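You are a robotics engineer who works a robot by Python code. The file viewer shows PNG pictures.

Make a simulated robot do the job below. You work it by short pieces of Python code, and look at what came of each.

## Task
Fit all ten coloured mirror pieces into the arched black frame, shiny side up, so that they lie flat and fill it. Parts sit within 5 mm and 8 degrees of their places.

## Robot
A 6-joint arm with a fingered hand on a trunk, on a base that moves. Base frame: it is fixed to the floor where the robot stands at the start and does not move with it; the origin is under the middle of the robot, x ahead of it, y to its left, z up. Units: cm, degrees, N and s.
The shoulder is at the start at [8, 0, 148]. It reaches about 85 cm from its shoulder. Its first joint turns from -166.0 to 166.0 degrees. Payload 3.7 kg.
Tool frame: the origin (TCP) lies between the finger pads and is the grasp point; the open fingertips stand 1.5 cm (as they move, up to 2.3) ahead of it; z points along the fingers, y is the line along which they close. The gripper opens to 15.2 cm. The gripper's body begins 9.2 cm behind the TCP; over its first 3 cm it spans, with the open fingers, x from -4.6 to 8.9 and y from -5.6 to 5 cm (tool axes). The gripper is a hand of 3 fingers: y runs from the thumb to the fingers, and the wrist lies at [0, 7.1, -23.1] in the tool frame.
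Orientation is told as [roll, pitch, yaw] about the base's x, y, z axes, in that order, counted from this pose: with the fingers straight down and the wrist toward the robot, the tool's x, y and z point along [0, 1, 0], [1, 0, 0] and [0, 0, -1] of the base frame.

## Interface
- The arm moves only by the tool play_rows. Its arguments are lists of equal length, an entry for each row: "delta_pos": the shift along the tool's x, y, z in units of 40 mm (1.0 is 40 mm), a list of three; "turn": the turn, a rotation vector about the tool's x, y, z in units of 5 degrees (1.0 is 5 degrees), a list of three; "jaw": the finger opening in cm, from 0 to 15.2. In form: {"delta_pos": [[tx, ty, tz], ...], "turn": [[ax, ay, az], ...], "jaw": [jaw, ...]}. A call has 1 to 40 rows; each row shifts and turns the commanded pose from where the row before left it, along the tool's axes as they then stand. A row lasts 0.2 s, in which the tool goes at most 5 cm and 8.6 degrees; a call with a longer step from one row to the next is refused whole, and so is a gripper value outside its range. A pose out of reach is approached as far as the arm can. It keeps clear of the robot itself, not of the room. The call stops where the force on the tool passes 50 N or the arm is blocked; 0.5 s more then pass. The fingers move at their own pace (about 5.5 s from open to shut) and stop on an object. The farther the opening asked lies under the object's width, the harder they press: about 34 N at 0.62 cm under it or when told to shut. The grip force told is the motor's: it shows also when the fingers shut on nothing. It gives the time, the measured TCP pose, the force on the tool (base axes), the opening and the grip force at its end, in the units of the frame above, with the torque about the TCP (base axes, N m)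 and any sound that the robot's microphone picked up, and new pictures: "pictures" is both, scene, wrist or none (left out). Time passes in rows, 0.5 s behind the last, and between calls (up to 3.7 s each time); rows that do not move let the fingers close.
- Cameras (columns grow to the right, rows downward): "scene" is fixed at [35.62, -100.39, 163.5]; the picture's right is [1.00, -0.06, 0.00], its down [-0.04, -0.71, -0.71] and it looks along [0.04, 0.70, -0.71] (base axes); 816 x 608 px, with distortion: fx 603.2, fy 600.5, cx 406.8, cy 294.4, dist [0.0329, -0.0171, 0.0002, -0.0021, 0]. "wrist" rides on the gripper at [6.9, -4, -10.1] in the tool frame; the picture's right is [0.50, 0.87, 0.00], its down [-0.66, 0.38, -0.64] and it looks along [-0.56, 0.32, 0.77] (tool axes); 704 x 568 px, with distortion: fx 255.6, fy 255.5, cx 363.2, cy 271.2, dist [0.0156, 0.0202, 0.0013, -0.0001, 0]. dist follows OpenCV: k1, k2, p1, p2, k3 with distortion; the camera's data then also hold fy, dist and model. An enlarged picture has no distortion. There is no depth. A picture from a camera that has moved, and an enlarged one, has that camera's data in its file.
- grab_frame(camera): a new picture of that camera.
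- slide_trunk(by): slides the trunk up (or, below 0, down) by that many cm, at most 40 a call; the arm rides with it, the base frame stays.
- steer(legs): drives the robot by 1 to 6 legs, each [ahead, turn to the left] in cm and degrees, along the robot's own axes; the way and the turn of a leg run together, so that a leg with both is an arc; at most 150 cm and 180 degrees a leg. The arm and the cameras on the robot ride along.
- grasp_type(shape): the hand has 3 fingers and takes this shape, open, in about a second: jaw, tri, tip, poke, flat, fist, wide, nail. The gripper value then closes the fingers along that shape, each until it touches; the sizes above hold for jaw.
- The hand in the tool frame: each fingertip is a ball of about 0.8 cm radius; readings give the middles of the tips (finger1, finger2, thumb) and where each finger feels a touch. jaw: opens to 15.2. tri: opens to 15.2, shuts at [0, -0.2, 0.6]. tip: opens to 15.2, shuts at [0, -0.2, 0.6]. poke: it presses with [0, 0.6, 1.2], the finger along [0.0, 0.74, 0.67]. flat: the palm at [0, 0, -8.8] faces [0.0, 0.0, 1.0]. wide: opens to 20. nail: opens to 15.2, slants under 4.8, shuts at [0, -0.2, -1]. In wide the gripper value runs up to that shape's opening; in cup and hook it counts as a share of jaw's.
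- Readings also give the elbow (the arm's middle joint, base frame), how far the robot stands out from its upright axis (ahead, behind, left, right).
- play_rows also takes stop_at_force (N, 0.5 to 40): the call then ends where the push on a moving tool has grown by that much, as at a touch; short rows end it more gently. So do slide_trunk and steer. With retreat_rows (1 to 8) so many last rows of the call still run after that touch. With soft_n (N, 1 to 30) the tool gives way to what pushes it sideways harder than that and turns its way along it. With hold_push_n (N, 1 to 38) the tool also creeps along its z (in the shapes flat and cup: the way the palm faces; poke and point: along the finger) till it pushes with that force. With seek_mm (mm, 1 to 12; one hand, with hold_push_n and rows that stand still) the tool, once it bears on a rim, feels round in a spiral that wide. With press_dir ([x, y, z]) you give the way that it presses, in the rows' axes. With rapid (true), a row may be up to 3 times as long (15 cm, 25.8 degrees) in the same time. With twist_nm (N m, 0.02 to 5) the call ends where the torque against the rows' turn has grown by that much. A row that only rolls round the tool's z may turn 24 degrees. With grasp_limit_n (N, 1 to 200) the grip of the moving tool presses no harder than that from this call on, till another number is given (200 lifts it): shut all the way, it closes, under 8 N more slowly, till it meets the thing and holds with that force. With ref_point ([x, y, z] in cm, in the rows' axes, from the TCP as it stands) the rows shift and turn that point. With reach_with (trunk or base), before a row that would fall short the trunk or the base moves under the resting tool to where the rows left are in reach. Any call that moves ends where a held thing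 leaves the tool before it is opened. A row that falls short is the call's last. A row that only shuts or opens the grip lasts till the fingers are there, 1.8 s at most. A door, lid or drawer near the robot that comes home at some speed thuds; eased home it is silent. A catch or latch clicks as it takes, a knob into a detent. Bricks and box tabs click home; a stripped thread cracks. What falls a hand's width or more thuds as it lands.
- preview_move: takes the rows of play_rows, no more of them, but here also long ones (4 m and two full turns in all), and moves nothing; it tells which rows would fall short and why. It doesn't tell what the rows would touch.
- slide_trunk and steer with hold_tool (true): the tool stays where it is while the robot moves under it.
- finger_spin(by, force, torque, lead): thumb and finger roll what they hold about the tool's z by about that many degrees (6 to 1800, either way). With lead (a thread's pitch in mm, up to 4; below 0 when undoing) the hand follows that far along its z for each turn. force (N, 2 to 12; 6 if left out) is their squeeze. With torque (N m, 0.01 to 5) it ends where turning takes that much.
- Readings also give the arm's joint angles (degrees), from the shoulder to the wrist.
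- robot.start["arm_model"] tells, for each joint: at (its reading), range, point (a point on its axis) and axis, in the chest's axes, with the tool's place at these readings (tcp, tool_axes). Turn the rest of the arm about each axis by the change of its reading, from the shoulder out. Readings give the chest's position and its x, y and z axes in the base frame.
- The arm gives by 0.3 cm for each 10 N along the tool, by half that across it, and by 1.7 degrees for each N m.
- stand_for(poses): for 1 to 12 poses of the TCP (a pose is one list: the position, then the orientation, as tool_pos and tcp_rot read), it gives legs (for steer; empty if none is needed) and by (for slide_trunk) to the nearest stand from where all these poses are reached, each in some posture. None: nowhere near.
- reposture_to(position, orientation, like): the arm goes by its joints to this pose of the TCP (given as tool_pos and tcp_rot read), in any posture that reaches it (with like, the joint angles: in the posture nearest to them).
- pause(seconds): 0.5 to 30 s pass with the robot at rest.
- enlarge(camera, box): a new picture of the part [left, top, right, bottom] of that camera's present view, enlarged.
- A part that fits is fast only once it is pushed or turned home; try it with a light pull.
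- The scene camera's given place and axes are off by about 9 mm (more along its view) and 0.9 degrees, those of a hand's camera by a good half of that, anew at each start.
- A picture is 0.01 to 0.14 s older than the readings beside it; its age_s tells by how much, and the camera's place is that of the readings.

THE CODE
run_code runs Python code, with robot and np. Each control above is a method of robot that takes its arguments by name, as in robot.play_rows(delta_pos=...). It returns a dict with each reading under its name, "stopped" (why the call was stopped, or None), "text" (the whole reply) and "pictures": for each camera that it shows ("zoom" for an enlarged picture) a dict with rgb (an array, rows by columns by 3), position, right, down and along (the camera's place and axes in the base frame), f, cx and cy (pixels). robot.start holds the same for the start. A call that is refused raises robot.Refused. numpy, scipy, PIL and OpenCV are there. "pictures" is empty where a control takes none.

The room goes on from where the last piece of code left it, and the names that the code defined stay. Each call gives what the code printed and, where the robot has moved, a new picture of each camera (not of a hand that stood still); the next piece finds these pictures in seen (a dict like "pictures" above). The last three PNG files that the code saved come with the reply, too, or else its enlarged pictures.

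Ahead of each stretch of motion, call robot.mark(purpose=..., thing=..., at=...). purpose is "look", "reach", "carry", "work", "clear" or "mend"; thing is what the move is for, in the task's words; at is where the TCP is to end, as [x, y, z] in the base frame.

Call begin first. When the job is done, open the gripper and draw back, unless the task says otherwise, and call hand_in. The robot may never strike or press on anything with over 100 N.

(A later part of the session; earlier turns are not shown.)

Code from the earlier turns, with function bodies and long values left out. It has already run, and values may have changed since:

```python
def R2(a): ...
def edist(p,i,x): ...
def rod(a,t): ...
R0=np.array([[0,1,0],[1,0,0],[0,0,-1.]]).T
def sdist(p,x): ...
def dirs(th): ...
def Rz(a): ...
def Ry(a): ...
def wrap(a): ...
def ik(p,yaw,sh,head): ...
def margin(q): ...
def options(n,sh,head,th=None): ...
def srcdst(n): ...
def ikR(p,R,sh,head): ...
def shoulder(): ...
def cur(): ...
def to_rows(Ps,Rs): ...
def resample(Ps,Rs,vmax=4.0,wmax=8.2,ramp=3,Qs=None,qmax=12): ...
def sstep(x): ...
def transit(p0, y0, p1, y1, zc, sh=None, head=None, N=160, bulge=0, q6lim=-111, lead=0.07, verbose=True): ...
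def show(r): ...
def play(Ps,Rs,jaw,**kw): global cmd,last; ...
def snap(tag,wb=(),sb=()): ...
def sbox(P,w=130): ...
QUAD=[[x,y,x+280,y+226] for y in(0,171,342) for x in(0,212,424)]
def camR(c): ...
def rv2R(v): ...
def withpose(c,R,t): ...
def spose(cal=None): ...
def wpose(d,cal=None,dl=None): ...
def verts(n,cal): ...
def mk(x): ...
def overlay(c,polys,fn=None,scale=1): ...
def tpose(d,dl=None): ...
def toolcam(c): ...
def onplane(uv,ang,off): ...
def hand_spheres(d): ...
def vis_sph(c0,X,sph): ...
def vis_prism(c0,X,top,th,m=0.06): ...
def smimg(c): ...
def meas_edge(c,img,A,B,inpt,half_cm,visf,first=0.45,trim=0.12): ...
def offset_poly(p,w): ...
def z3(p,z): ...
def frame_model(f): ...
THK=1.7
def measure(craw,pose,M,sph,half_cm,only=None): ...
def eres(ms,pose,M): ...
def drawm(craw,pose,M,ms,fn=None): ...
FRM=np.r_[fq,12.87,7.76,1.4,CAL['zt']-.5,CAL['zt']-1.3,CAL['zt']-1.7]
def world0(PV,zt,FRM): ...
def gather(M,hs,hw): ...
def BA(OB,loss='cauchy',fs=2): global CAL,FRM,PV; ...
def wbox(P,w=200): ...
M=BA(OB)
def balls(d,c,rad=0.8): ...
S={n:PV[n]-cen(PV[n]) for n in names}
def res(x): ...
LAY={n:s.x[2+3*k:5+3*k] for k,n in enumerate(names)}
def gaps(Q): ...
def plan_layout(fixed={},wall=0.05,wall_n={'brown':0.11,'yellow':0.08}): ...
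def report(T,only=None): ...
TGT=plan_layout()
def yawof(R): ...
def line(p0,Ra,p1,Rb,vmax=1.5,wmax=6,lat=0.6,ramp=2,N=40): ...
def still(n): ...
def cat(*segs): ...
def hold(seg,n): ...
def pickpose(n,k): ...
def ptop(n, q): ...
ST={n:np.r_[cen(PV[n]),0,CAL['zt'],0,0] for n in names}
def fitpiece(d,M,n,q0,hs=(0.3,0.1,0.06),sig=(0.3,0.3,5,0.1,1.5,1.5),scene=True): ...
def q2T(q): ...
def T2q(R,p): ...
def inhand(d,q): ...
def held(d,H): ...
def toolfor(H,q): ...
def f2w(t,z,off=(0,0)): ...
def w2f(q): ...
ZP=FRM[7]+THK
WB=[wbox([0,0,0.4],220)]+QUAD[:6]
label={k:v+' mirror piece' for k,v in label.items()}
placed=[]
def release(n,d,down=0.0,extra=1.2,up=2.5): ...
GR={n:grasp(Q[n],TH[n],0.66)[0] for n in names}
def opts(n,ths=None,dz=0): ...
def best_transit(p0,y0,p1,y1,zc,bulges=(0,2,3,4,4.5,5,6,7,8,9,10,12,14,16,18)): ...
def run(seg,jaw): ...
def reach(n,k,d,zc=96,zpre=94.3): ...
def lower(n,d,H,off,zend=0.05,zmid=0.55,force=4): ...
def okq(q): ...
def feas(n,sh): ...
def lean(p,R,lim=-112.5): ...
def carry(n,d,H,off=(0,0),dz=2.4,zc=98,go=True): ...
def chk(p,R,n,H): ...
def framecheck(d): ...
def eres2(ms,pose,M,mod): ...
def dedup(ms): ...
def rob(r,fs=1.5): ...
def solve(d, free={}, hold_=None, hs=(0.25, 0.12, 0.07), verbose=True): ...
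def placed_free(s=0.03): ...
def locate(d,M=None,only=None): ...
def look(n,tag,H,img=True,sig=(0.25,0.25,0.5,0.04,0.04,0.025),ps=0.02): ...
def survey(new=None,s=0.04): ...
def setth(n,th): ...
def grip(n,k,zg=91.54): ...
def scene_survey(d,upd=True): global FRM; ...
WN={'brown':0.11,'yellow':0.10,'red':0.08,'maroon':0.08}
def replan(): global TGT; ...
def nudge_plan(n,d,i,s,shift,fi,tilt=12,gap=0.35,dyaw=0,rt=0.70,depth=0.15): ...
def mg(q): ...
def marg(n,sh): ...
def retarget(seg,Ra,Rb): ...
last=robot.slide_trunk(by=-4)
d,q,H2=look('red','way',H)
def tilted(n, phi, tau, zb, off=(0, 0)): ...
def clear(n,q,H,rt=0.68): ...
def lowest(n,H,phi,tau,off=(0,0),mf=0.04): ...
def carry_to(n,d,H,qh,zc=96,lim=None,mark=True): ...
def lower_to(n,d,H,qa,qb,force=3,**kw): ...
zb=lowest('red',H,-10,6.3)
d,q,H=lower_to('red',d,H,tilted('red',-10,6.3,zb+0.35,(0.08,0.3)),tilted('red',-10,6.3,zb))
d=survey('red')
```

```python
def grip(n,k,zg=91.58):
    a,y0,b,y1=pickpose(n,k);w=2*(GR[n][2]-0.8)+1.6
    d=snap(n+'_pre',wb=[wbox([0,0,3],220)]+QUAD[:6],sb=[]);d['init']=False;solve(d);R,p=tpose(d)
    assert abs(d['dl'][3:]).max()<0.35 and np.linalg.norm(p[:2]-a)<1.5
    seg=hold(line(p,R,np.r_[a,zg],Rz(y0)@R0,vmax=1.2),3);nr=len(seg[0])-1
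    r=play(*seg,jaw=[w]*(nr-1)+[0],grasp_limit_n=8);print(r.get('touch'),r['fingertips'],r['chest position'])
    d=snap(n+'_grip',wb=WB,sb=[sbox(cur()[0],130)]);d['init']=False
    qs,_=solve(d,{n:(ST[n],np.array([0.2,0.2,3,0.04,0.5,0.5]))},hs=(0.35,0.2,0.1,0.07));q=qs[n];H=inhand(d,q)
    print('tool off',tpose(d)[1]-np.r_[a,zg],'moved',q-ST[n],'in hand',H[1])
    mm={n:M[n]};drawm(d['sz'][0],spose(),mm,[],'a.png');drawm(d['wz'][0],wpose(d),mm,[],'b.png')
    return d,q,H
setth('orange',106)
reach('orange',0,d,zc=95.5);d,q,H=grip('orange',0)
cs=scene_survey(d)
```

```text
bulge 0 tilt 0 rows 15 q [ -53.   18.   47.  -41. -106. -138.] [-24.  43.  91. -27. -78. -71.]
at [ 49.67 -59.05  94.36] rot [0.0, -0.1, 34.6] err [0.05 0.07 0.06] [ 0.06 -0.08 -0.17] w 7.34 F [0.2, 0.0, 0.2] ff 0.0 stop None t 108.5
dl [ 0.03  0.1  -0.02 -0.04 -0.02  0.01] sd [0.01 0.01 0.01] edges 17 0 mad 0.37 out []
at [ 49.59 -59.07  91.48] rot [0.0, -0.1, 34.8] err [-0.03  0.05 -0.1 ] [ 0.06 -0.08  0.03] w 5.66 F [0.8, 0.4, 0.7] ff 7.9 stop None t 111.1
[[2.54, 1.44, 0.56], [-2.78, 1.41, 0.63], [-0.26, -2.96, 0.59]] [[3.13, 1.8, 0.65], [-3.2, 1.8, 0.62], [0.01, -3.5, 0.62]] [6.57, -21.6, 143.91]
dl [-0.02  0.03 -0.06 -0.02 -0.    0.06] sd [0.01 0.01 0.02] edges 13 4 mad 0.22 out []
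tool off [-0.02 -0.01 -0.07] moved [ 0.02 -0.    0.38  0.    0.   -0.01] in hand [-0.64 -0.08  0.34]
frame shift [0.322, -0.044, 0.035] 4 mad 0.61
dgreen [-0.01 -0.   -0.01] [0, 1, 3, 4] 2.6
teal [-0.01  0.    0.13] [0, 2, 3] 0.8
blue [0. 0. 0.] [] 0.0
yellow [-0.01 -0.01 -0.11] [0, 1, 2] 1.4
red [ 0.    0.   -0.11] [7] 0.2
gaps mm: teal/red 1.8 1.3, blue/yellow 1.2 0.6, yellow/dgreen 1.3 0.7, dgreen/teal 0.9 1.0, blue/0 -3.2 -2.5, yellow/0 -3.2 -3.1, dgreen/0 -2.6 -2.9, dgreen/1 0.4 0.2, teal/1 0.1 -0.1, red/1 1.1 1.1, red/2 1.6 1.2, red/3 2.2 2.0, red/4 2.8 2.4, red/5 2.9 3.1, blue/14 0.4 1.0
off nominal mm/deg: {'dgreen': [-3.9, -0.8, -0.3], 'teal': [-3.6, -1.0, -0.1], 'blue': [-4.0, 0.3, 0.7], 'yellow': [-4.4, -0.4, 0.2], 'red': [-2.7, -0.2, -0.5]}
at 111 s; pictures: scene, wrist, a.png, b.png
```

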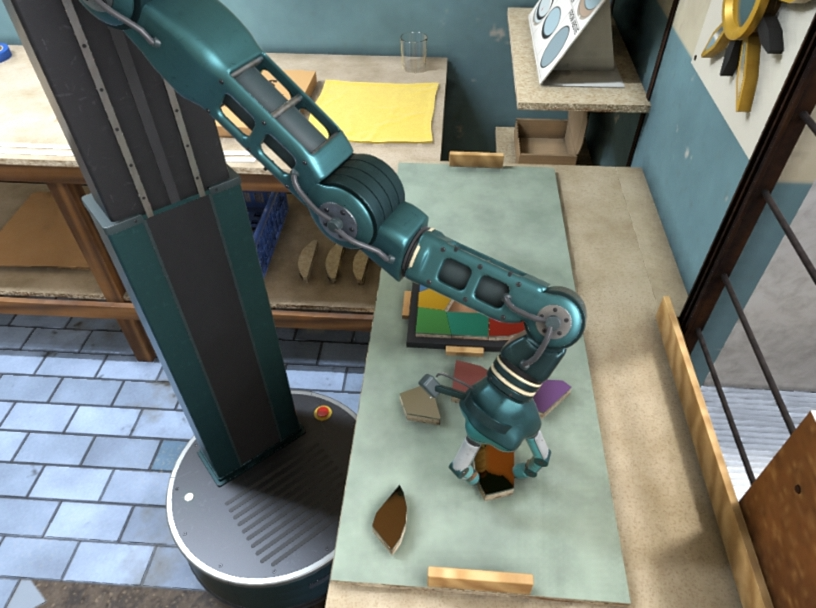

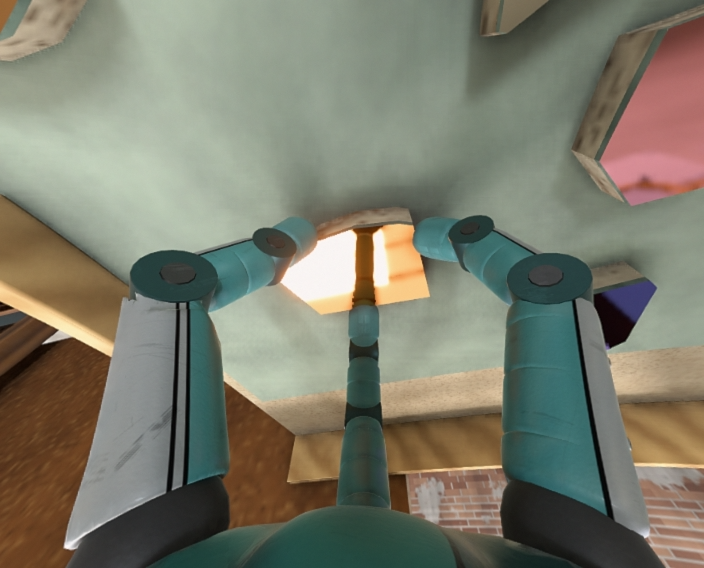

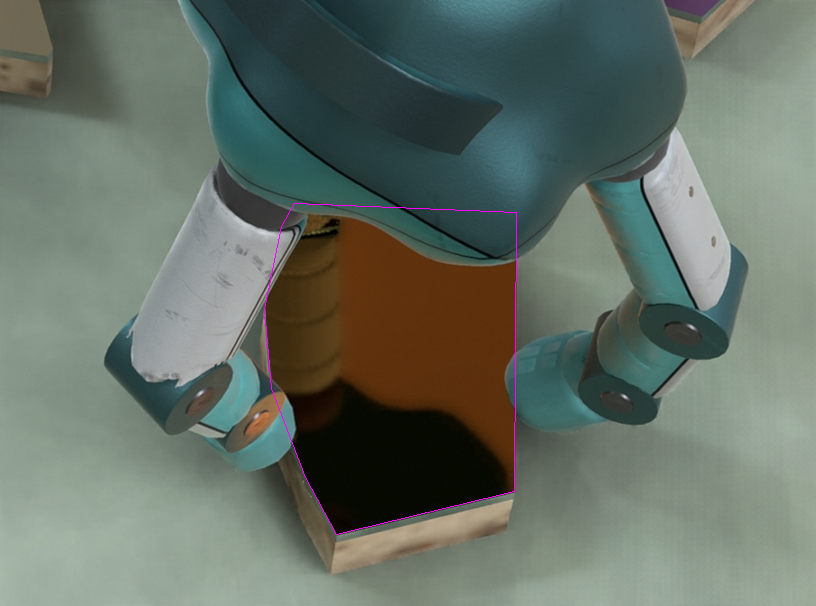

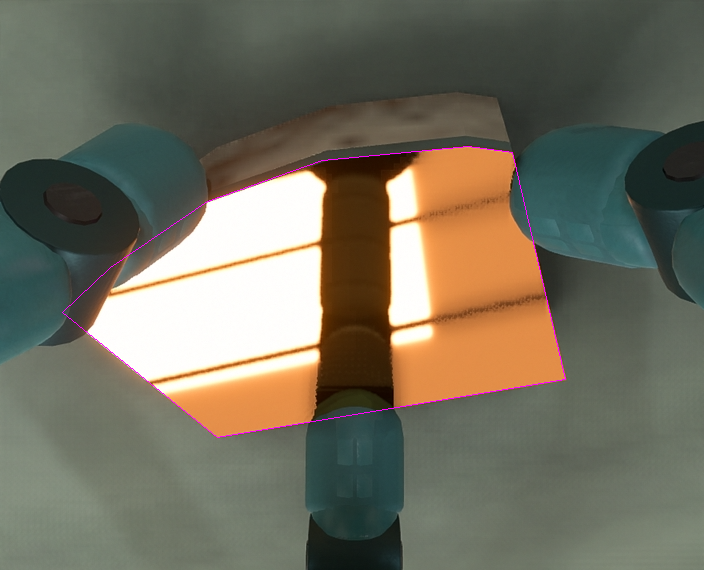

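```python
FRM[:3]-=[0.322,-0.044,0.035];M.update(frame_model(FRM))
WN.update(brown=0.10,orange=0.05)
replan();report(TGT)
carry_to('orange',d,H,f2w(TGT['orange'],ZP+2.3,(-0.12,-0.2)),zc=98.5)
d,q,H=look('orange','hover',H);framecheck(d)
```

```text
gaps mm: red/brown 0.7 1.0, brown/orange 1.1 1.0, brown/purple 1.1 0.8, orange/purple 1.2 0.9, red/purple 1.1 1.3, purple/teal 1.5 1.6, teal/red 1.8 1.3, teal/grey 1.5 1.3, purple/grey 1.0 1.0, purple/maroon 1.0 1.3, maroon/orange 1.3 1.1, maroon/grey 1.3 1.2, maroon/yellow 1.5 1.6, maroon/blue 0.8 1.1, blue/yellow 1.2 0.6, yellow/dgreen 1.3 0.7, yellow/grey 1.5 1.0, dgreen/teal 0.9 1.0, grey/dgreen 1.4 1.1, blue/0 0.0 0.7, yellow/0 0.0 0.1, dgreen/0 0.7 0.4, dgreen/1 0.4 0.1, teal/1 0.1 -0.1, red/1 1.1 1.1, red/2 1.2 0.8, red/3 0.9 0.8, red/4 0.8 0.4, red/5 0.3 0.5, brown/6 1.0 1.0, brown/7 1.0 1.0, brown/8 1.0 1.0, brown/9 1.0 1.0, brown/10 1.0 1.0, orange/10 0.9 0.9, orange/11 0.8 0.8, orange/12 0.5 0.5, orange/13 0.6 0.5, orange/14 0.5 0.5, maroon/14 0.8 0.8, blue/14 0.5 1.1
off nominal mm/deg: {'maroon': [-0.6, 0.3, 0.1], 'grey': [-0.4, -0.3, -0.3], 'purple': [-0.2, 0.1, -0.3], 'orange': [-0.1, 0.6, -0.1], 'brown': [0.1, 0.2, 0.1], 'dgreen': [-0.6, -0.8, -0.3], 'teal': [-0.4, -1.0, -0.1], 'blue': [-0.8, 0.3, 0.7], 'yellow': [-1.1, -0.4, 0.2], 'red': [0.5, -0.2, -0.5]}
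bulge 0 tilt 46 rows 25 q [ -50.    8.   36.  -39. -111.  -72.] [-24.  45. 110.  42. -98.  87.]
q6 min -111.0 q4 min 36.1 end [ -49.68   32.65    0.     65.72   40.24 -104.48   85.53]
lowest corner [89.5 90.4 92.7 94.3 94.5 94.8 95.2 95.4 95.4 95.4 95.2 95.  94.6 94.2 93.9 93.7 93.7 93.8 94.1 94.4 94.6 94.7 94.8 94.5 93.6 92.3]
at [ 57.74 -25.49  94.09] rot [-0.4, -0.5, -82.3] err [-0.12  0.04 -0.23] [-0.43  0.45  0.17] w 5.59 F [1.0, -0.1, -0.5] ff 7.7 stop None t 116.6
[[2.61, 1.38, 0.63], [-2.84, 1.45, 0.58], [-0.22, -3.04, 0.65]] [[3.13, 1.8, 0.65], [-3.2, 1.8, 0.62], [0.01, -3.5, 0.62]]
dl [-0.05 -0.04  0.03 -0.04 -0.05  0.03] sd [0.01 0.01 0.01] edges 40 27 mad 0.47 out [('s', 'dgreen', 3)]
 slip [ 0.14 -0.11 -0.13 -0.01 -0.    0.02] [0, 1, 4, 5, 6, 7] [0, 1, 5, 6]
tool [ 57.65 -25.53  94.15] piece-target [-0.34 -0.24  0.32] above seat 2.11 tilt [-0.27  0.38]
frame shift [-0.003, -0.0, -0.01] 22 mad 0.55
at 117 s; pictures: scene, wrist, a.png, b.png
```

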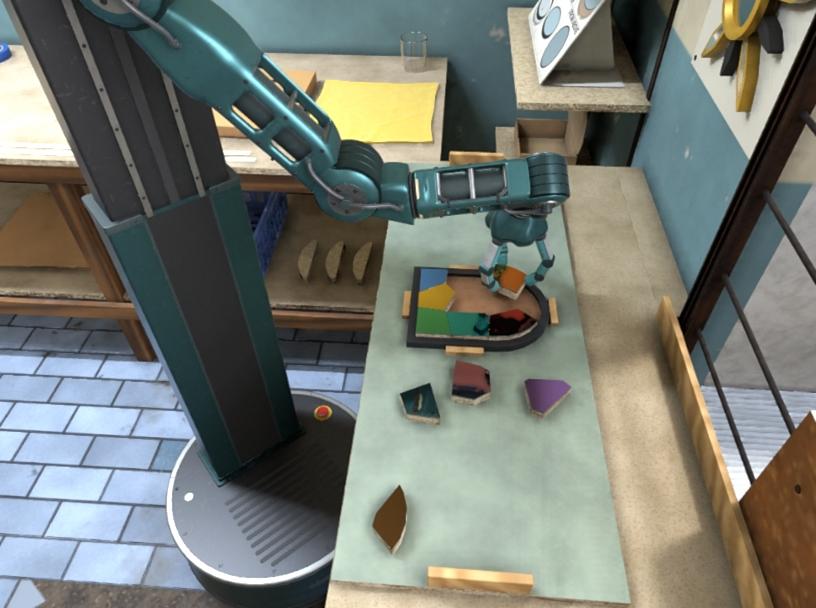

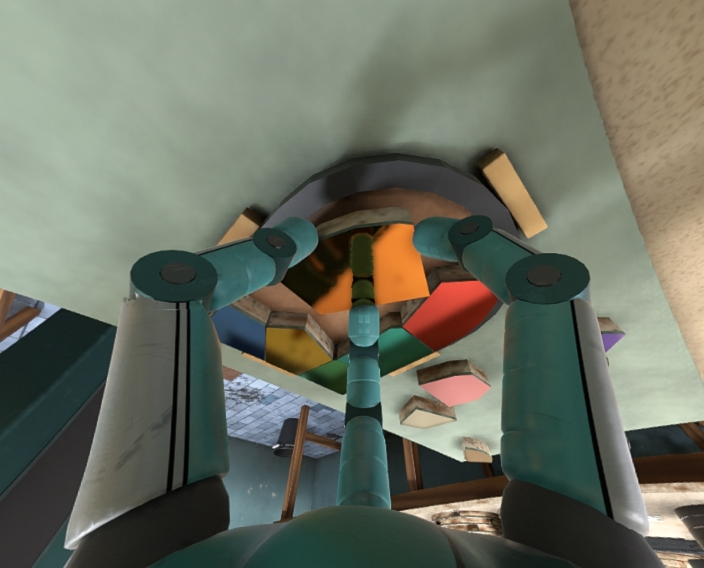

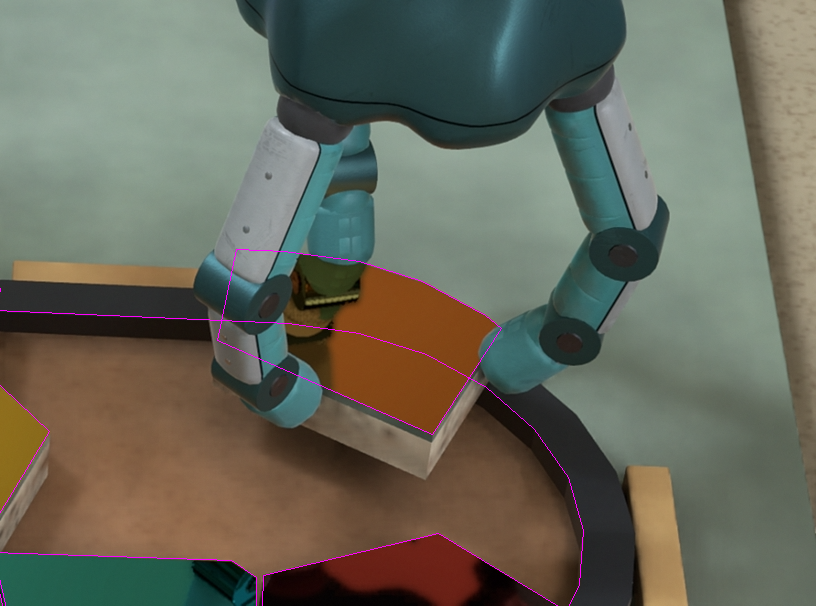

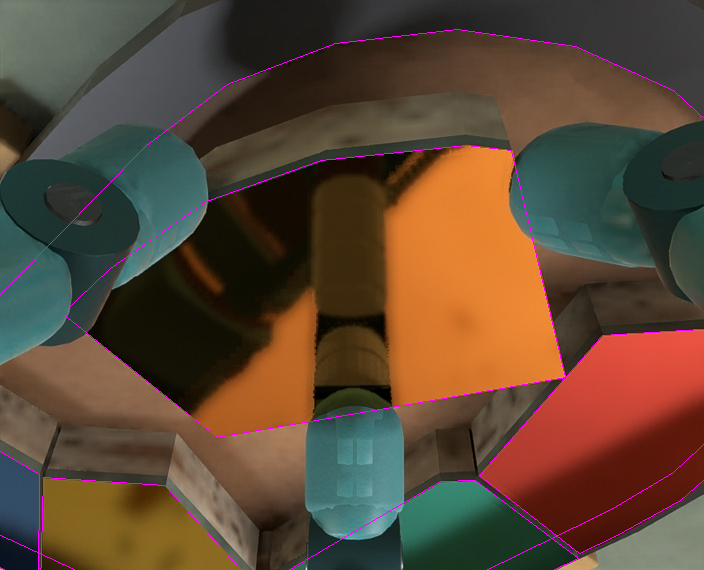

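```python
d,q,H=lower_to('orange',d,H,f2w(TGT['orange'],ZP+0.55,(-0.12,-0.18)),f2w(TGT['orange'],ZP+0.06,(0,0.015)),force=4,grasp_limit_n=4)
T={m:w2f(ST[m]) for m in placed};T['orange']=w2f(q);report(T,'orange')
```

```text
at [ 58.05 -25.24  92.07] rot [0.4, -0.2, -82.7] err [ 0.03  0.1  -0.03] [ 0.1  -0.18 -0.09] w 5.6 F [0.5, -0.1, 0.4] ff 4.2 stop None t 118.5
[[2.67, 1.44, 0.54], [-2.79, 1.4, 0.55], [-0.22, -2.99, 0.54]] [[3.21, 1.83, 0.56], [-3.24, 1.9, 0.65], [-0.05, -3.61, 0.57]] [0.02, 0.01, 0.06]
dl [-0.02  0.    0.04 -0.04  0.07  0.03] sd [0.01 0.01 0.01] edges 31 27 mad 0.47 out [('w', 'dgreen', 3), ('s', 'dgreen', 3)]
 slip [-0.36 -0.2   0.04  0.02 -0.    0.  ] [0, 1, 4, 5, 6, 7] [0, 1, 5, 6]
tool [ 58.08 -25.39  92.1 ] piece-target [ 0.09 -0.02 -0.1 ] above seat 0.05 tilt [-0.33  0.09]
off plan [ 0.09 -0.03 -0.1  -0.01 -0.33  0.09] ({'Fi': 0.4}, array([0.05, 0.04, 0.04, 0.04, 0.04, 0.06, 0.08, 0.05]), array([0.27, 3.56, 0.03]))
gaps mm: orange/10 0.4 0.4, orange/11 0.5 0.4, orange/12 0.3 0.3, orange/13 0.7 0.5, orange/14 0.6 0.6
off nominal mm/deg: {'orange': [0.7, 0.4, -0.2]}
at 118 s; pictures: scene, wrist, a.png, b.png
```

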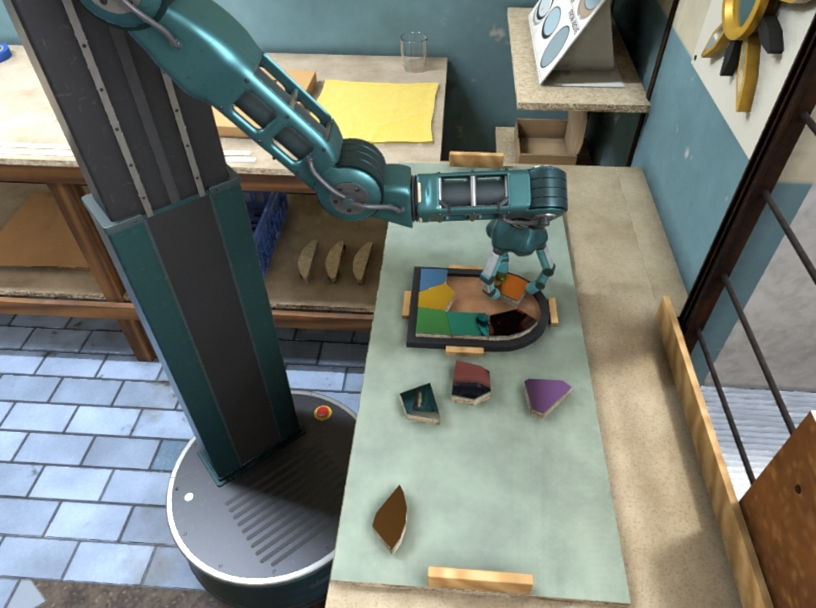

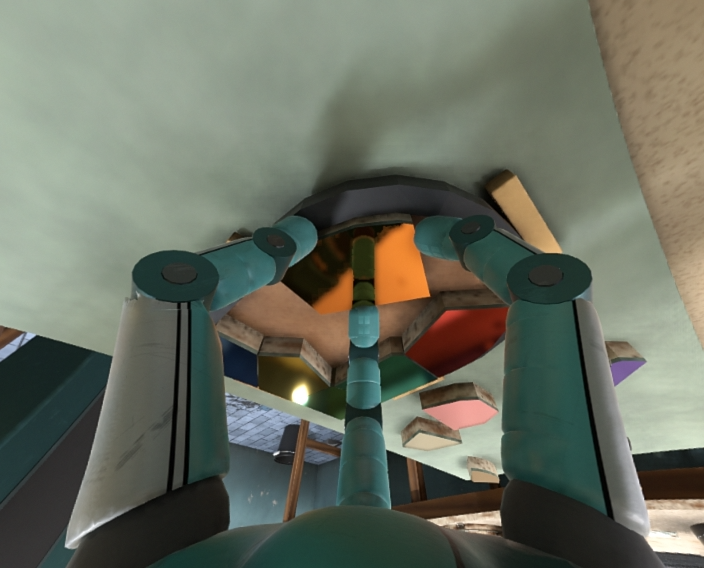

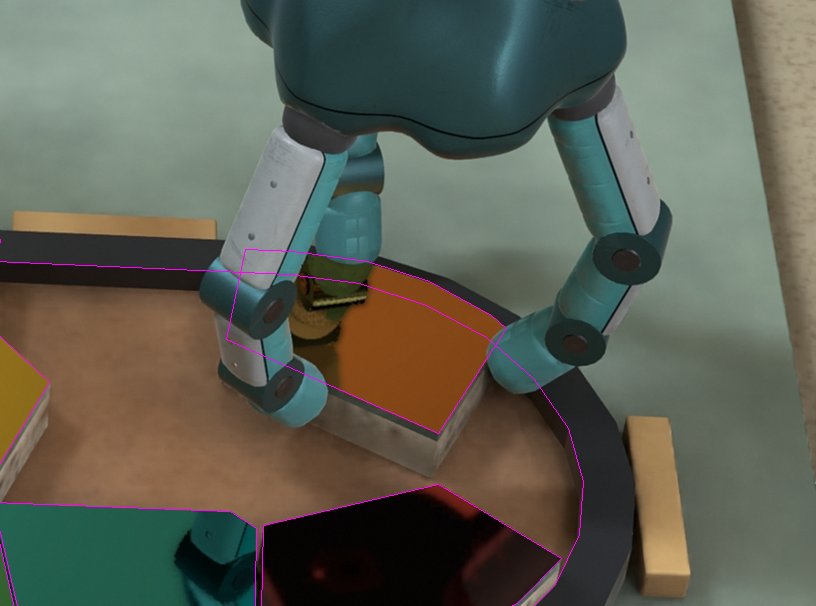

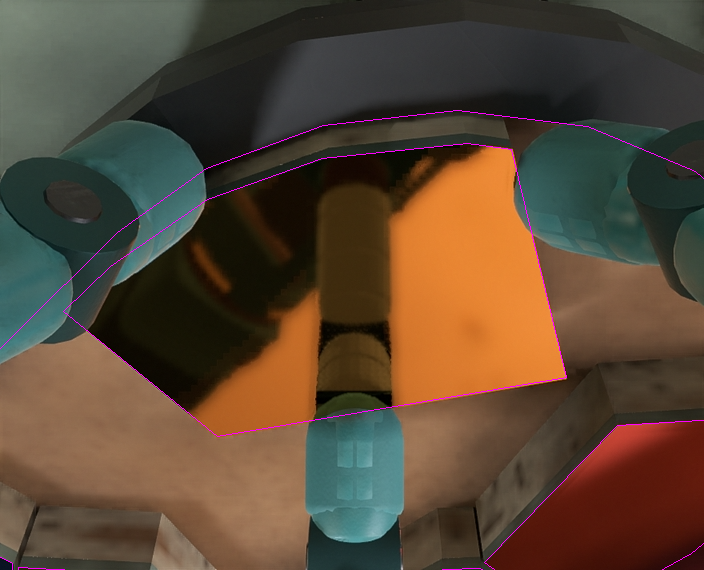

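```python
def adjust(n,d,H,qb,force=4):
    R,p=tpose(d);pb,Rb=toolfor(H,qb)
    r=play(*line(p,R,pb,Rb,vmax=0.26,ramp=1,lat=0.5),jaw=0,stop_at_force=force)
    d,q,H=look(n,'adj',H);e=q-qb;e[2]=wrap(e[2]);e[:2]=e[:2]@R2(FRM[2]);print('off plan',e,clear(n,q,H));return d,q,H,e
d,q,H,e=adjust('orange',d,H,f2w(TGT['orange'],ZP+0.03,(-0.01,0.015)))
if abs(e[:2]).max()<0.06:
    r=release('orange',d,extra=1.0,up=2.2);ST['orange']=q;placed.append('orange');d=survey('orange')
    replan();report(TGT,'brown');report(TGT,'maroon');opts('brown',[12,16,20])
```

```text
at [ 58.03 -25.25  92.09] rot [0.4, -0.2, -82.7] err [0.05 0.09 0.01] [-0.28 -0.02 -0.13] w 5.58 F [0.3, 0.0, 0.2] ff 4.2 stop None t 119.2
dl [-0.03  0.02  0.03 -0.05 -0.06  0.15] sd [0.01 0.01 0.01] edges 30 27 mad 0.47 out [('s', 'dgreen', 3), ('s', 'blue', 1)]
 slip [ 0.02  0.14  0.1  -0.01  0.01  0.01] [0, 1, 4, 5, 6, 7] [0, 1, 5, 6]
tool [ 58.01 -25.39  92.1 ] piece-target [ 0.02 -0.04 -0.23] above seat 0.04 tilt [-0.29 -0.11]
off plan [ 0.03 -0.06 -0.23  0.01 -0.29 -0.11] ({'Fi': 0.8}, array([0.05, 0.04, 0.03, 0.02, 0.02, 0.03, 0.07, 0.05]), array([0.31, 3.57, 0.03]))
at [ 57.91 -25.27  94.23] rot [0.4, -0.2, -82.7] err [-0.1   0.12 -0.07] [ 0.04 -0.05 -0.01] w 6.45 F [-0.3, 0.7, -0.7] ff 0.0 stop None t 121.3
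dl [-0.01 -0.03 -0.02 -0.07 -0.01 -0.06] sd [0.01 0.01 0.02] edges 44 27 mad 0.55 out [('w', 'dgreen', 3), ('s', 'dgreen', 0), ('s', 'dgreen', 3), ('s', 'blue', 1)]
orange height off 0.00 tilt [0.02 0.04] sd [0.01 0.01 0.13 0.01 0.14 0.16]
gaps mm: teal/red 1.8 1.5, blue/yellow 1.0 0.6, yellow/dgreen 0.7 0.1, dgreen/teal 0.7 0.5, blue/0 0.0 0.7, yellow/0 -0.1 0.2, dgreen/0 0.7 0.6, dgreen/1 1.0 1.0, teal/1 0.1 -0.1, red/1 1.2 1.3, red/2 1.3 1.0, red/3 1.1 1.0, red/4 1.0 0.6, red/5 0.4 0.6, orange/10 1.3 1.2, orange/11 1.2 1.1, orange/12 0.9 0.8, orange/13 1.0 0.8, orange/14 0.8 0.7, blue/14 0.5 1.1
off nominal mm/deg: {'dgreen': [-0.5, -0.1, -0.1], 'teal': [-0.4, -1.0, -0.2], 'blue': [-0.8, 0.3, 0.7], 'yellow': [-1.2, -0.3, 0.4], 'red': [0.6, 0.0, -0.3], 'orange': [-0.2, 0.2, -0.3]}
gaps mm: red/brown 0.5 0.8, brown/orange 1.1 0.8, brown/purple 1.1 0.8, brown/6 1.0 1.0, brown/7 1.0 1.0, brown/8 1.0 1.0, brown/9 1.0 1.0, brown/10 1.0 1.0
off nominal mm/deg: {'brown': [0.1, 0.2, 0.1]}
gaps mm: purple/maroon 1.0 1.3, maroon/orange 1.4 1.1, maroon/grey 1.2 0.9, maroon/yellow 1.4 1.6, maroon/blue 0.8 1.1, maroon/14 0.8 0.8
off nominal mm/deg: {'maroon': [-0.6, 0.3, 0.1]}
brown th 12 r 2.79 e4:-4/0.3 e7:+22/1.2 e1:-21/1.9
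   k 0 [ 11.  21.  80.  35. -82. 118.] [-51.  22.  79.   6. -61. 171.]
   k 1 [   3.   47.   31.    3. -118.    5.] None
   k 2 [  -6.   23.   77.  -38.  -87. -108.] [ -59.   47.   32.  -34. -100.  -60.]
   clear at pick [15.2 13.4 19.6] at place [(4.2, 'orange'), (-1.1, 'orange'), (-1.2, 'red')]
brown th 16 r 2.80 e4:-8/0.4 e7:+18/0.9 e1:-25/1.8
   k 0 [ 11.  22.  78.  37. -84. 114.] [-50.  22.  79.   9. -62. 166.]
   k 1 [   3.   48.   30.    1. -118.    1.] None
   k 2 [  -6.   22.   78.  -37.  -85. -112.] [ -59.   45.   36.  -36. -100.  -64.]
   clear at pick [15.1 13.7 19.7] at place [(4.2, 'orange'), (-1.0, 'orange'), (-1.1, 'red')]
brown th 20 r 2.83 e4:-12/0.4 e7:+14/0.7 e1:-29/1.5
   k 0 [ 11.  23.  77.  38. -86. 110.] [-49.  22.  78.  13. -63. 160.]
   k 1 [   2.   48.   29.   -2. -117.   -3.] None
   k 2 [  -5.   21.   79.  -36.  -82. -116.] [-59.  43.  40. -37. -99. -68.]
   clear at pick [15.  14.  19.9] at place [(4.1, 'orange'), (-0.7, 'orange'), (-1.1, 'red')]
at 121 s; pictures: scene, wrist, a.png, b.png
```

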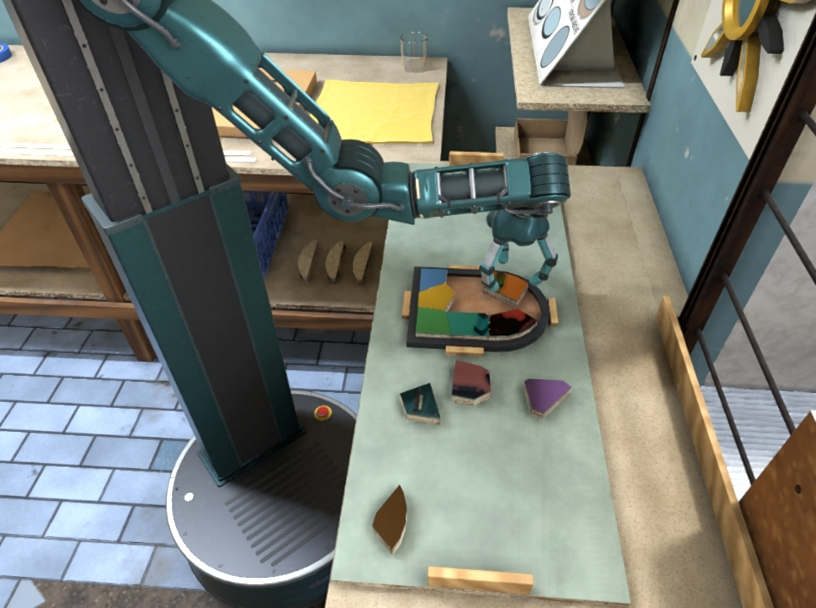

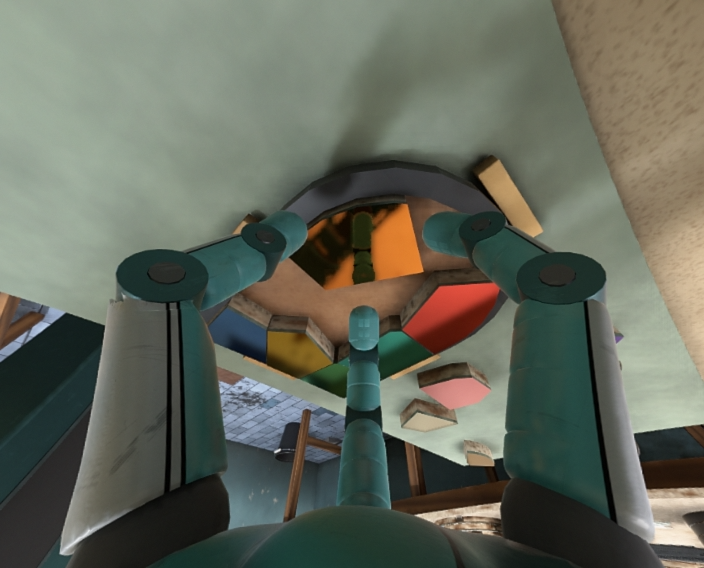

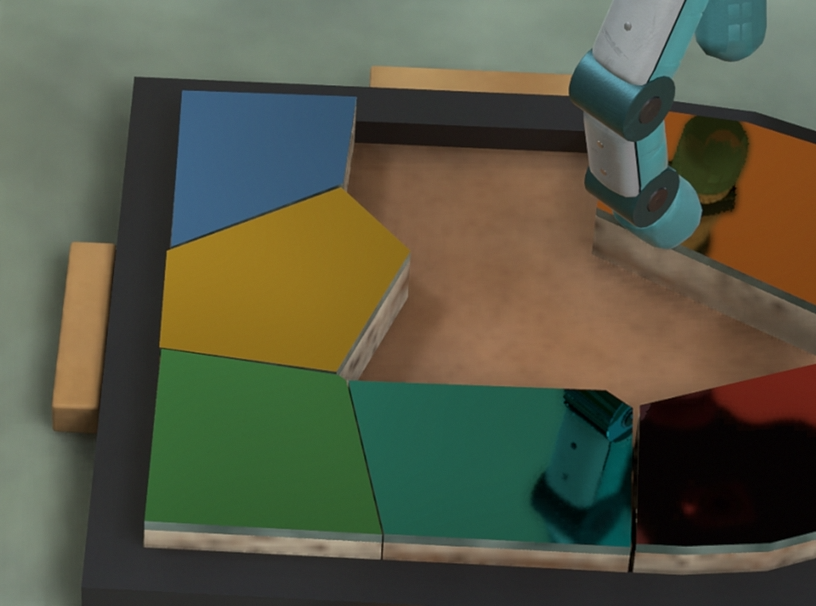

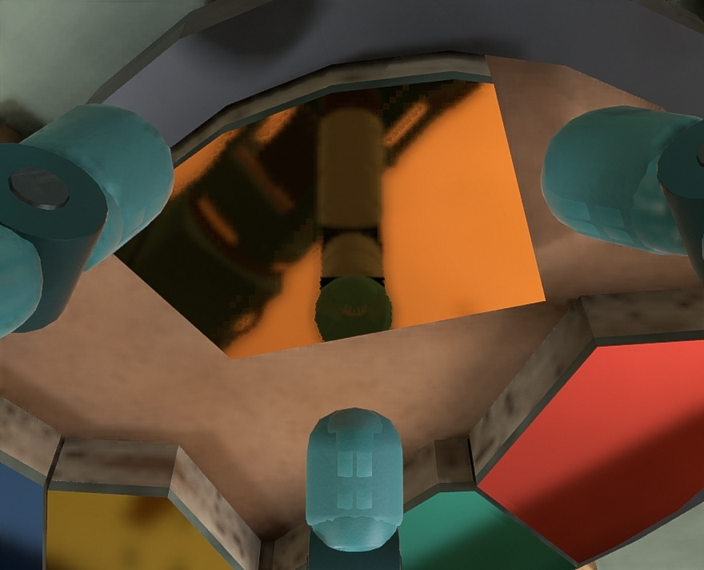

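```python
def setoff(n,o): ST[n]=f2w(LAY[n]+np.array([o[0]/10,o[1]/10,o[2]]),ZP);M[n]=ptop(n,ST[n])
setoff('dgreen',[-0.6,-0.75,-0.35]);setoff('yellow',[-1.1,-0.3,0.3]);setoff('teal',[-0.4,-0.95,-0.15]);setoff('red',[0.55,-0.1,-0.35])
def placed_free(s=0.03): return {n:(ST[n].copy(),np.array([s,s,s*12,0.01,0.08,0.08])*(0.3 if n=='dgreen' else 1)) for n in placed}
setth('brown',18)
reach('brown',0,d,zc=95.3);d,q,H=grip('brown',0,zg=91.62)
WN.update(brown=0.10);replan();report(TGT,'brown')
for phi,tau in((0,0),(5,4),(5,6),(5,8)): lowest('brown',H,phi,tau)
```

```text
bulge 0 tilt 0 rows 14 q [ -50.   16.   65.   37. -107.   86.] [ 11.  33.  95.  42. -89. 116.]
at [ 35.51 -66.48  94.11] rot [-0.3, 0.0, -176.5] err [ 0.07  0.05 -0.19] [0.3  0.02 0.15] w 5.68 F [0.0, -0.4, -0.2] ff 0.0 stop None t 124.5
dl [ 0.08  0.04 -0.04  0.02  0.2   0.02] sd [0.01 0.01 0.02] edges 22 0 mad 0.21 out []
at [ 35.46 -66.6   91.57] rot [0.2, -0.1, -176.4] err [ 0.02 -0.07 -0.05] [-0.21  0.09  0.25] w 4.1 F [0.3, 0.5, 0.3] ff 7.7 stop None t 127.1
[[1.86, 0.89, 0.63], [-2.06, 0.99, 0.56], [-0.08, -2.22, 0.59]] [[2.14, 1.23, 0.48], [-2.43, 1.42, 0.56], [0.02, -2.74, 0.65]] [6.55, -21.6, 143.92]
dl [-0.   -0.04  0.01 -0.05  0.07  0.02] sd [0.02 0.02 0.03] edges 12 2 mad 0.25 out []
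tool off [ 0.08  0.09 -0.04] moved [ 0.15  0.21  1.04  0.02 -0.28  0.76] in hand [-0.73 -0.55  0.39]
gaps mm: red/brown 0.6 0.8, brown/orange 1.1 0.8, brown/purple 1.1 0.9, brown/6 1.0 1.0, brown/7 1.0 1.0, brown/8 1.0 1.0, brown/9 1.0 1.0, brown/10 1.0 1.0
off nominal mm/deg: {'brown': [0.1, 0.2, 0.1]}
brown 0 0 zb 0.96 {'red': 0.6, 'orange': 0.8} [0.96 0.96 0.96 0.96 0.96 0.96 0.96 0.96] [0.05 0.04 0.99]
brown 5 4 zb 0.88 {'Fi': 1.0, 'red': 0.7, 'orange': 0.8} [1.02 1.04 0.84 0.79 0.76 0.76 0.8  0.85] [0.04 0.12 0.75]
brown 5 6 zb 0.86 {'Fi': 0.9, 'red': 0.7, 'orange': 0.8} [1.08 1.1  0.81 0.72 0.67 0.68 0.75 0.82] [0.06 0.17 0.64]
brown 5 8 zb 0.82 {'Fi': 0.8, 'red': 0.8, 'orange': 0.8} [1.11 1.14 0.75 0.63 0.57 0.58 0.67 0.76] [0.05 0.21 0.52]
at 127 s; pictures: scene, wrist, a.png, b.png
```

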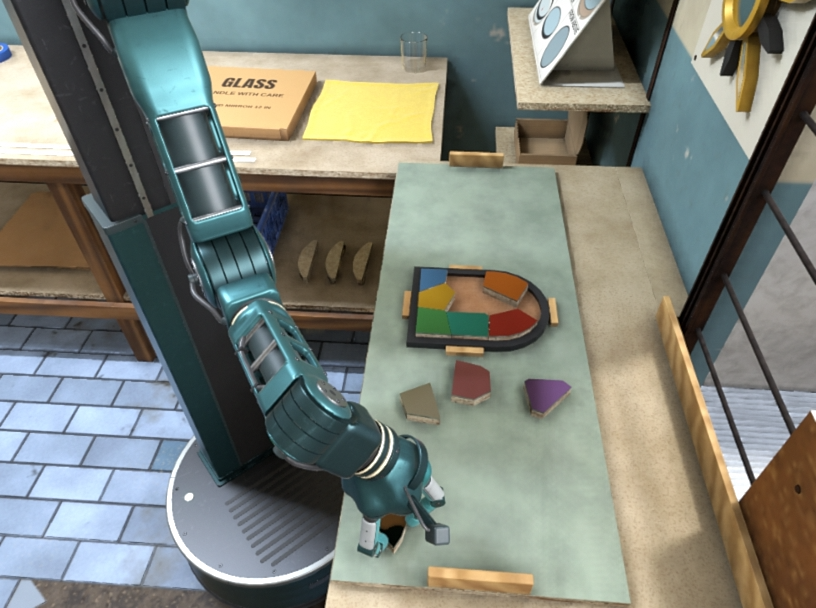

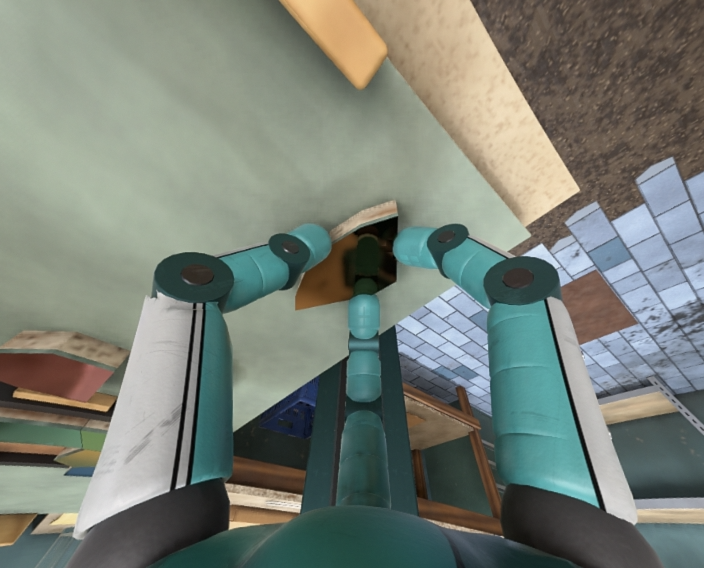

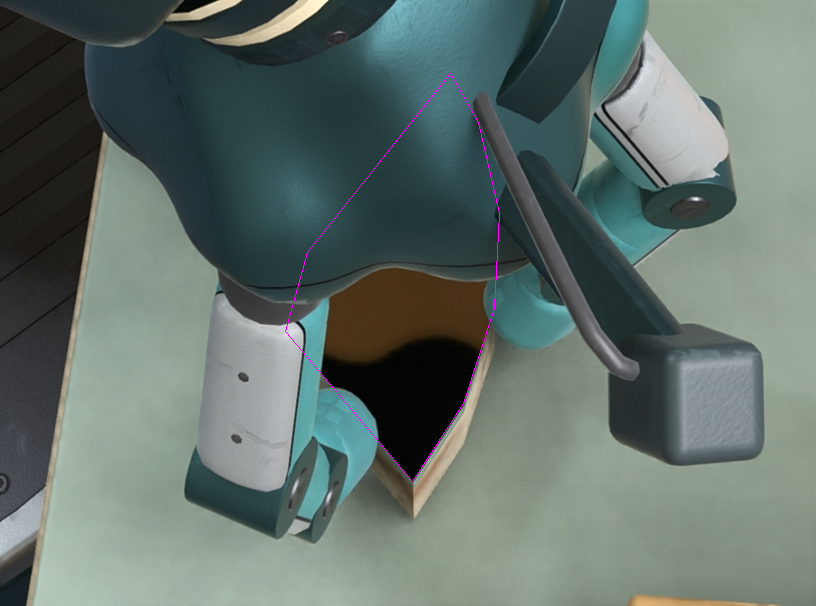

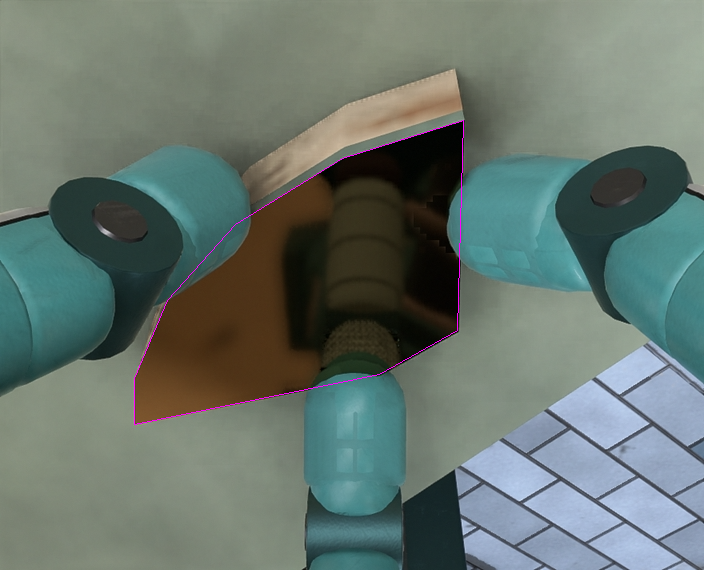

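```python
def path_to(n,d,H,qs,force=3,**kw):
    R,p=tpose(d);segs=[]
    for k,qq in enumerate(qs):
        pa,Ra=toolfor(H,qq);segs.append(line(p,R,pa,Ra,vmax=0.5 if k==0 and len(qs)>1 else 0.26,ramp=1,lat=0.35 if k==0 else 0.8));p,R=pa,Ra
    r=play(*cat(*segs),jaw=0,stop_at_force=force,**kw);print(r.get('touch'),r['fingertips'],r['ft_torque'])
    d,q,H=look(n,'low',H,sig=(0.5,0.5,0.8,0.05,0.05,0.035));e=q-qs[-1];e[2]=wrap(e[2]);e[:2]=e[:2]@R2(FRM[2]);print('off plan',e,clear(n,q,H))
    return d,q,H,e
cs=scene_survey(d,upd=False)
PH,TA=-5,7
carry_to('brown',d,H,tilted('brown',PH,TA,2.55,(0.3,0.08)),zc=96)
d,q,H=look('brown','hover',H)
zb=lowest('brown',H,PH,TA)
d,q,H,e=path_to('brown',d,H,[tilted('brown',PH,TA,1.35,(0.25,0.07)),tilted('brown',PH,TA,1.15,(0.03,0.02))],grasp_limit_n=4)
```

```text
frame shift [-0.002, 0.0, -0.004] 28 mad 0.40
dgreen [ 0.   -0.01 -0.03] [0, 1, 3, 4] 2.6
teal [-0.   -0.01  0.06] [0, 2, 3, 4] 0.9
blue [-0.    0.01  0.04] [0, 1, 3] 2.5
yellow [-0.01  0.    0.02] [0, 1, 2, 3, 4] 1.2
red [ 0. -0. -0.] [0, 1, 5, 7, 2, 3, 4] 1.4
orange [-0.01  0.01  0.08] [1, 2, 3, 4, 5, 0, 6] 0.9
gaps mm: teal/red 1.8 1.5, blue/yellow 1.1 0.6, yellow/dgreen 1.4 0.7, dgreen/teal 0.9 1.0, blue/0 0.0 0.7, yellow/0 0.0 0.2, dgreen/0 0.7 0.4, dgreen/1 0.5 0.2, teal/1 0.2 -0.0, red/1 1.1 1.2, red/2 1.2 0.9, red/3 1.0 0.9, red/4 0.9 0.5, red/5 0.3 0.6, orange/10 1.3 1.2, orange/11 1.2 1.1, orange/12 0.9 0.8, orange/13 1.0 0.8, orange/14 0.8 0.7, blue/14 0.5 1.1
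off nominal mm/deg: {'dgreen': [-0.6, -0.7, -0.3], 'teal': [-0.4, -1.0, -0.2], 'blue': [-0.8, 0.3, 0.7], 'yellow': [-1.1, -0.3, 0.3], 'red': [0.5, -0.1, -0.3], 'orange': [-0.2, 0.2, -0.3]}
bulge 0 tilt 0 rows 14 q [-50.  14.  78.  10. -91. 112.] [ 11.  24. 100.  37. -67. 165.]
q6 min -91.4 q4 min 75.2 end [-49.04  28.34   0.    75.19  11.1  -71.08 165.19]
lowest corner [89.4 90.7 92.9 93.8 93.8 93.8 93.8 93.8 93.8 93.8 93.7 93.7 93.4 93.  92.3]
at [ 61.13 -31.06  94.76] rot [-2.6, -5.8, -170.5] err [ 0.21 -0.07  0.14] [-0.01 -0.03  0.02] w 4.0 F [-0.5, 0.5, 0.1] ff 8.1 stop None t 130.5
[[1.83, 0.77, 0.57], [-2.05, 0.98, 0.58], [-0.12, -2.16, 0.7]] [[2.23, 1.3, 0.58], [-2.42, 1.4, 0.54], [0.02, -2.74, 0.65]]
dl [-0.08  0.11 -0.01  0.01  0.1   0.13] sd [0.01 0.01 0.01] edges 37 30 mad 0.49 out [('s', 'dgreen', 3)]
 slip [-0.02 -0.03 -0.13  0.02 -0.01  0.  ] [0, 1, 2, 3, 6, 7] [1, 7]
tool [ 61.02 -31.04  94.81] piece-target [0.62 0.01 0.26] above seat 2.72 tilt [1.54 6.9 ]
brown -5 7 zb 0.90 {'Fi': 1.0, 'red': 0.7, 'orange': 1.0} [1.16 1.15 0.75 0.68 0.67 0.73 0.84 0.95] [0.06 0.27 0.65]
at [ 60.7  -31.13  93.2 ] rot [-2.6, -5.7, -171.0] err [ 0.07 -0.14 -0.02] [ 0.04 -0.11 -0.35] w 4.08 F [0.5, 0.5, -0.5] ff 3.9 stop None t 132.0
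[[1.86, 0.86, 0.67], [-2.03, 0.88, 0.74], [-0.06, -2.22, 0.71]] [[2.29, 1.29, 0.54], [-2.5, 1.38, 0.6], [-0.07, -2.75, 0.46]] [-0.04, -0.02, 0.01]
dl [-0.   -0.    0.05 -0.12  0.04  0.02] sd [0.01 0.01 0.01] edges 35 31 mad 0.54 out [('s', 'orange', 6), ('s', 'dgreen', 3), ('s', 'blue', 1)]
 slip [ 0.73 -0.36  0.03  0.    0.02  0.01] [0, 1, 2, 3, 6, 7] [1, 7]
tool [ 60.64 -31.09  93.18] piece-target [ 0.25 -0.1  -0.32] above seat 1.08 tilt [2.15 6.19]
off plan [ 0.02 -0.11 -0.32 -0.06  0.58 -0.63] ({'red': 0.5, 'orange': 2.1}, array([1.33, 1.3 , 0.91, 0.86, 0.88, 0.95, 1.08, 1.19]), array([0.26, 0.49, 0.85]))
at 132 s; pictures: scene, wrist, a.png, b.png
```

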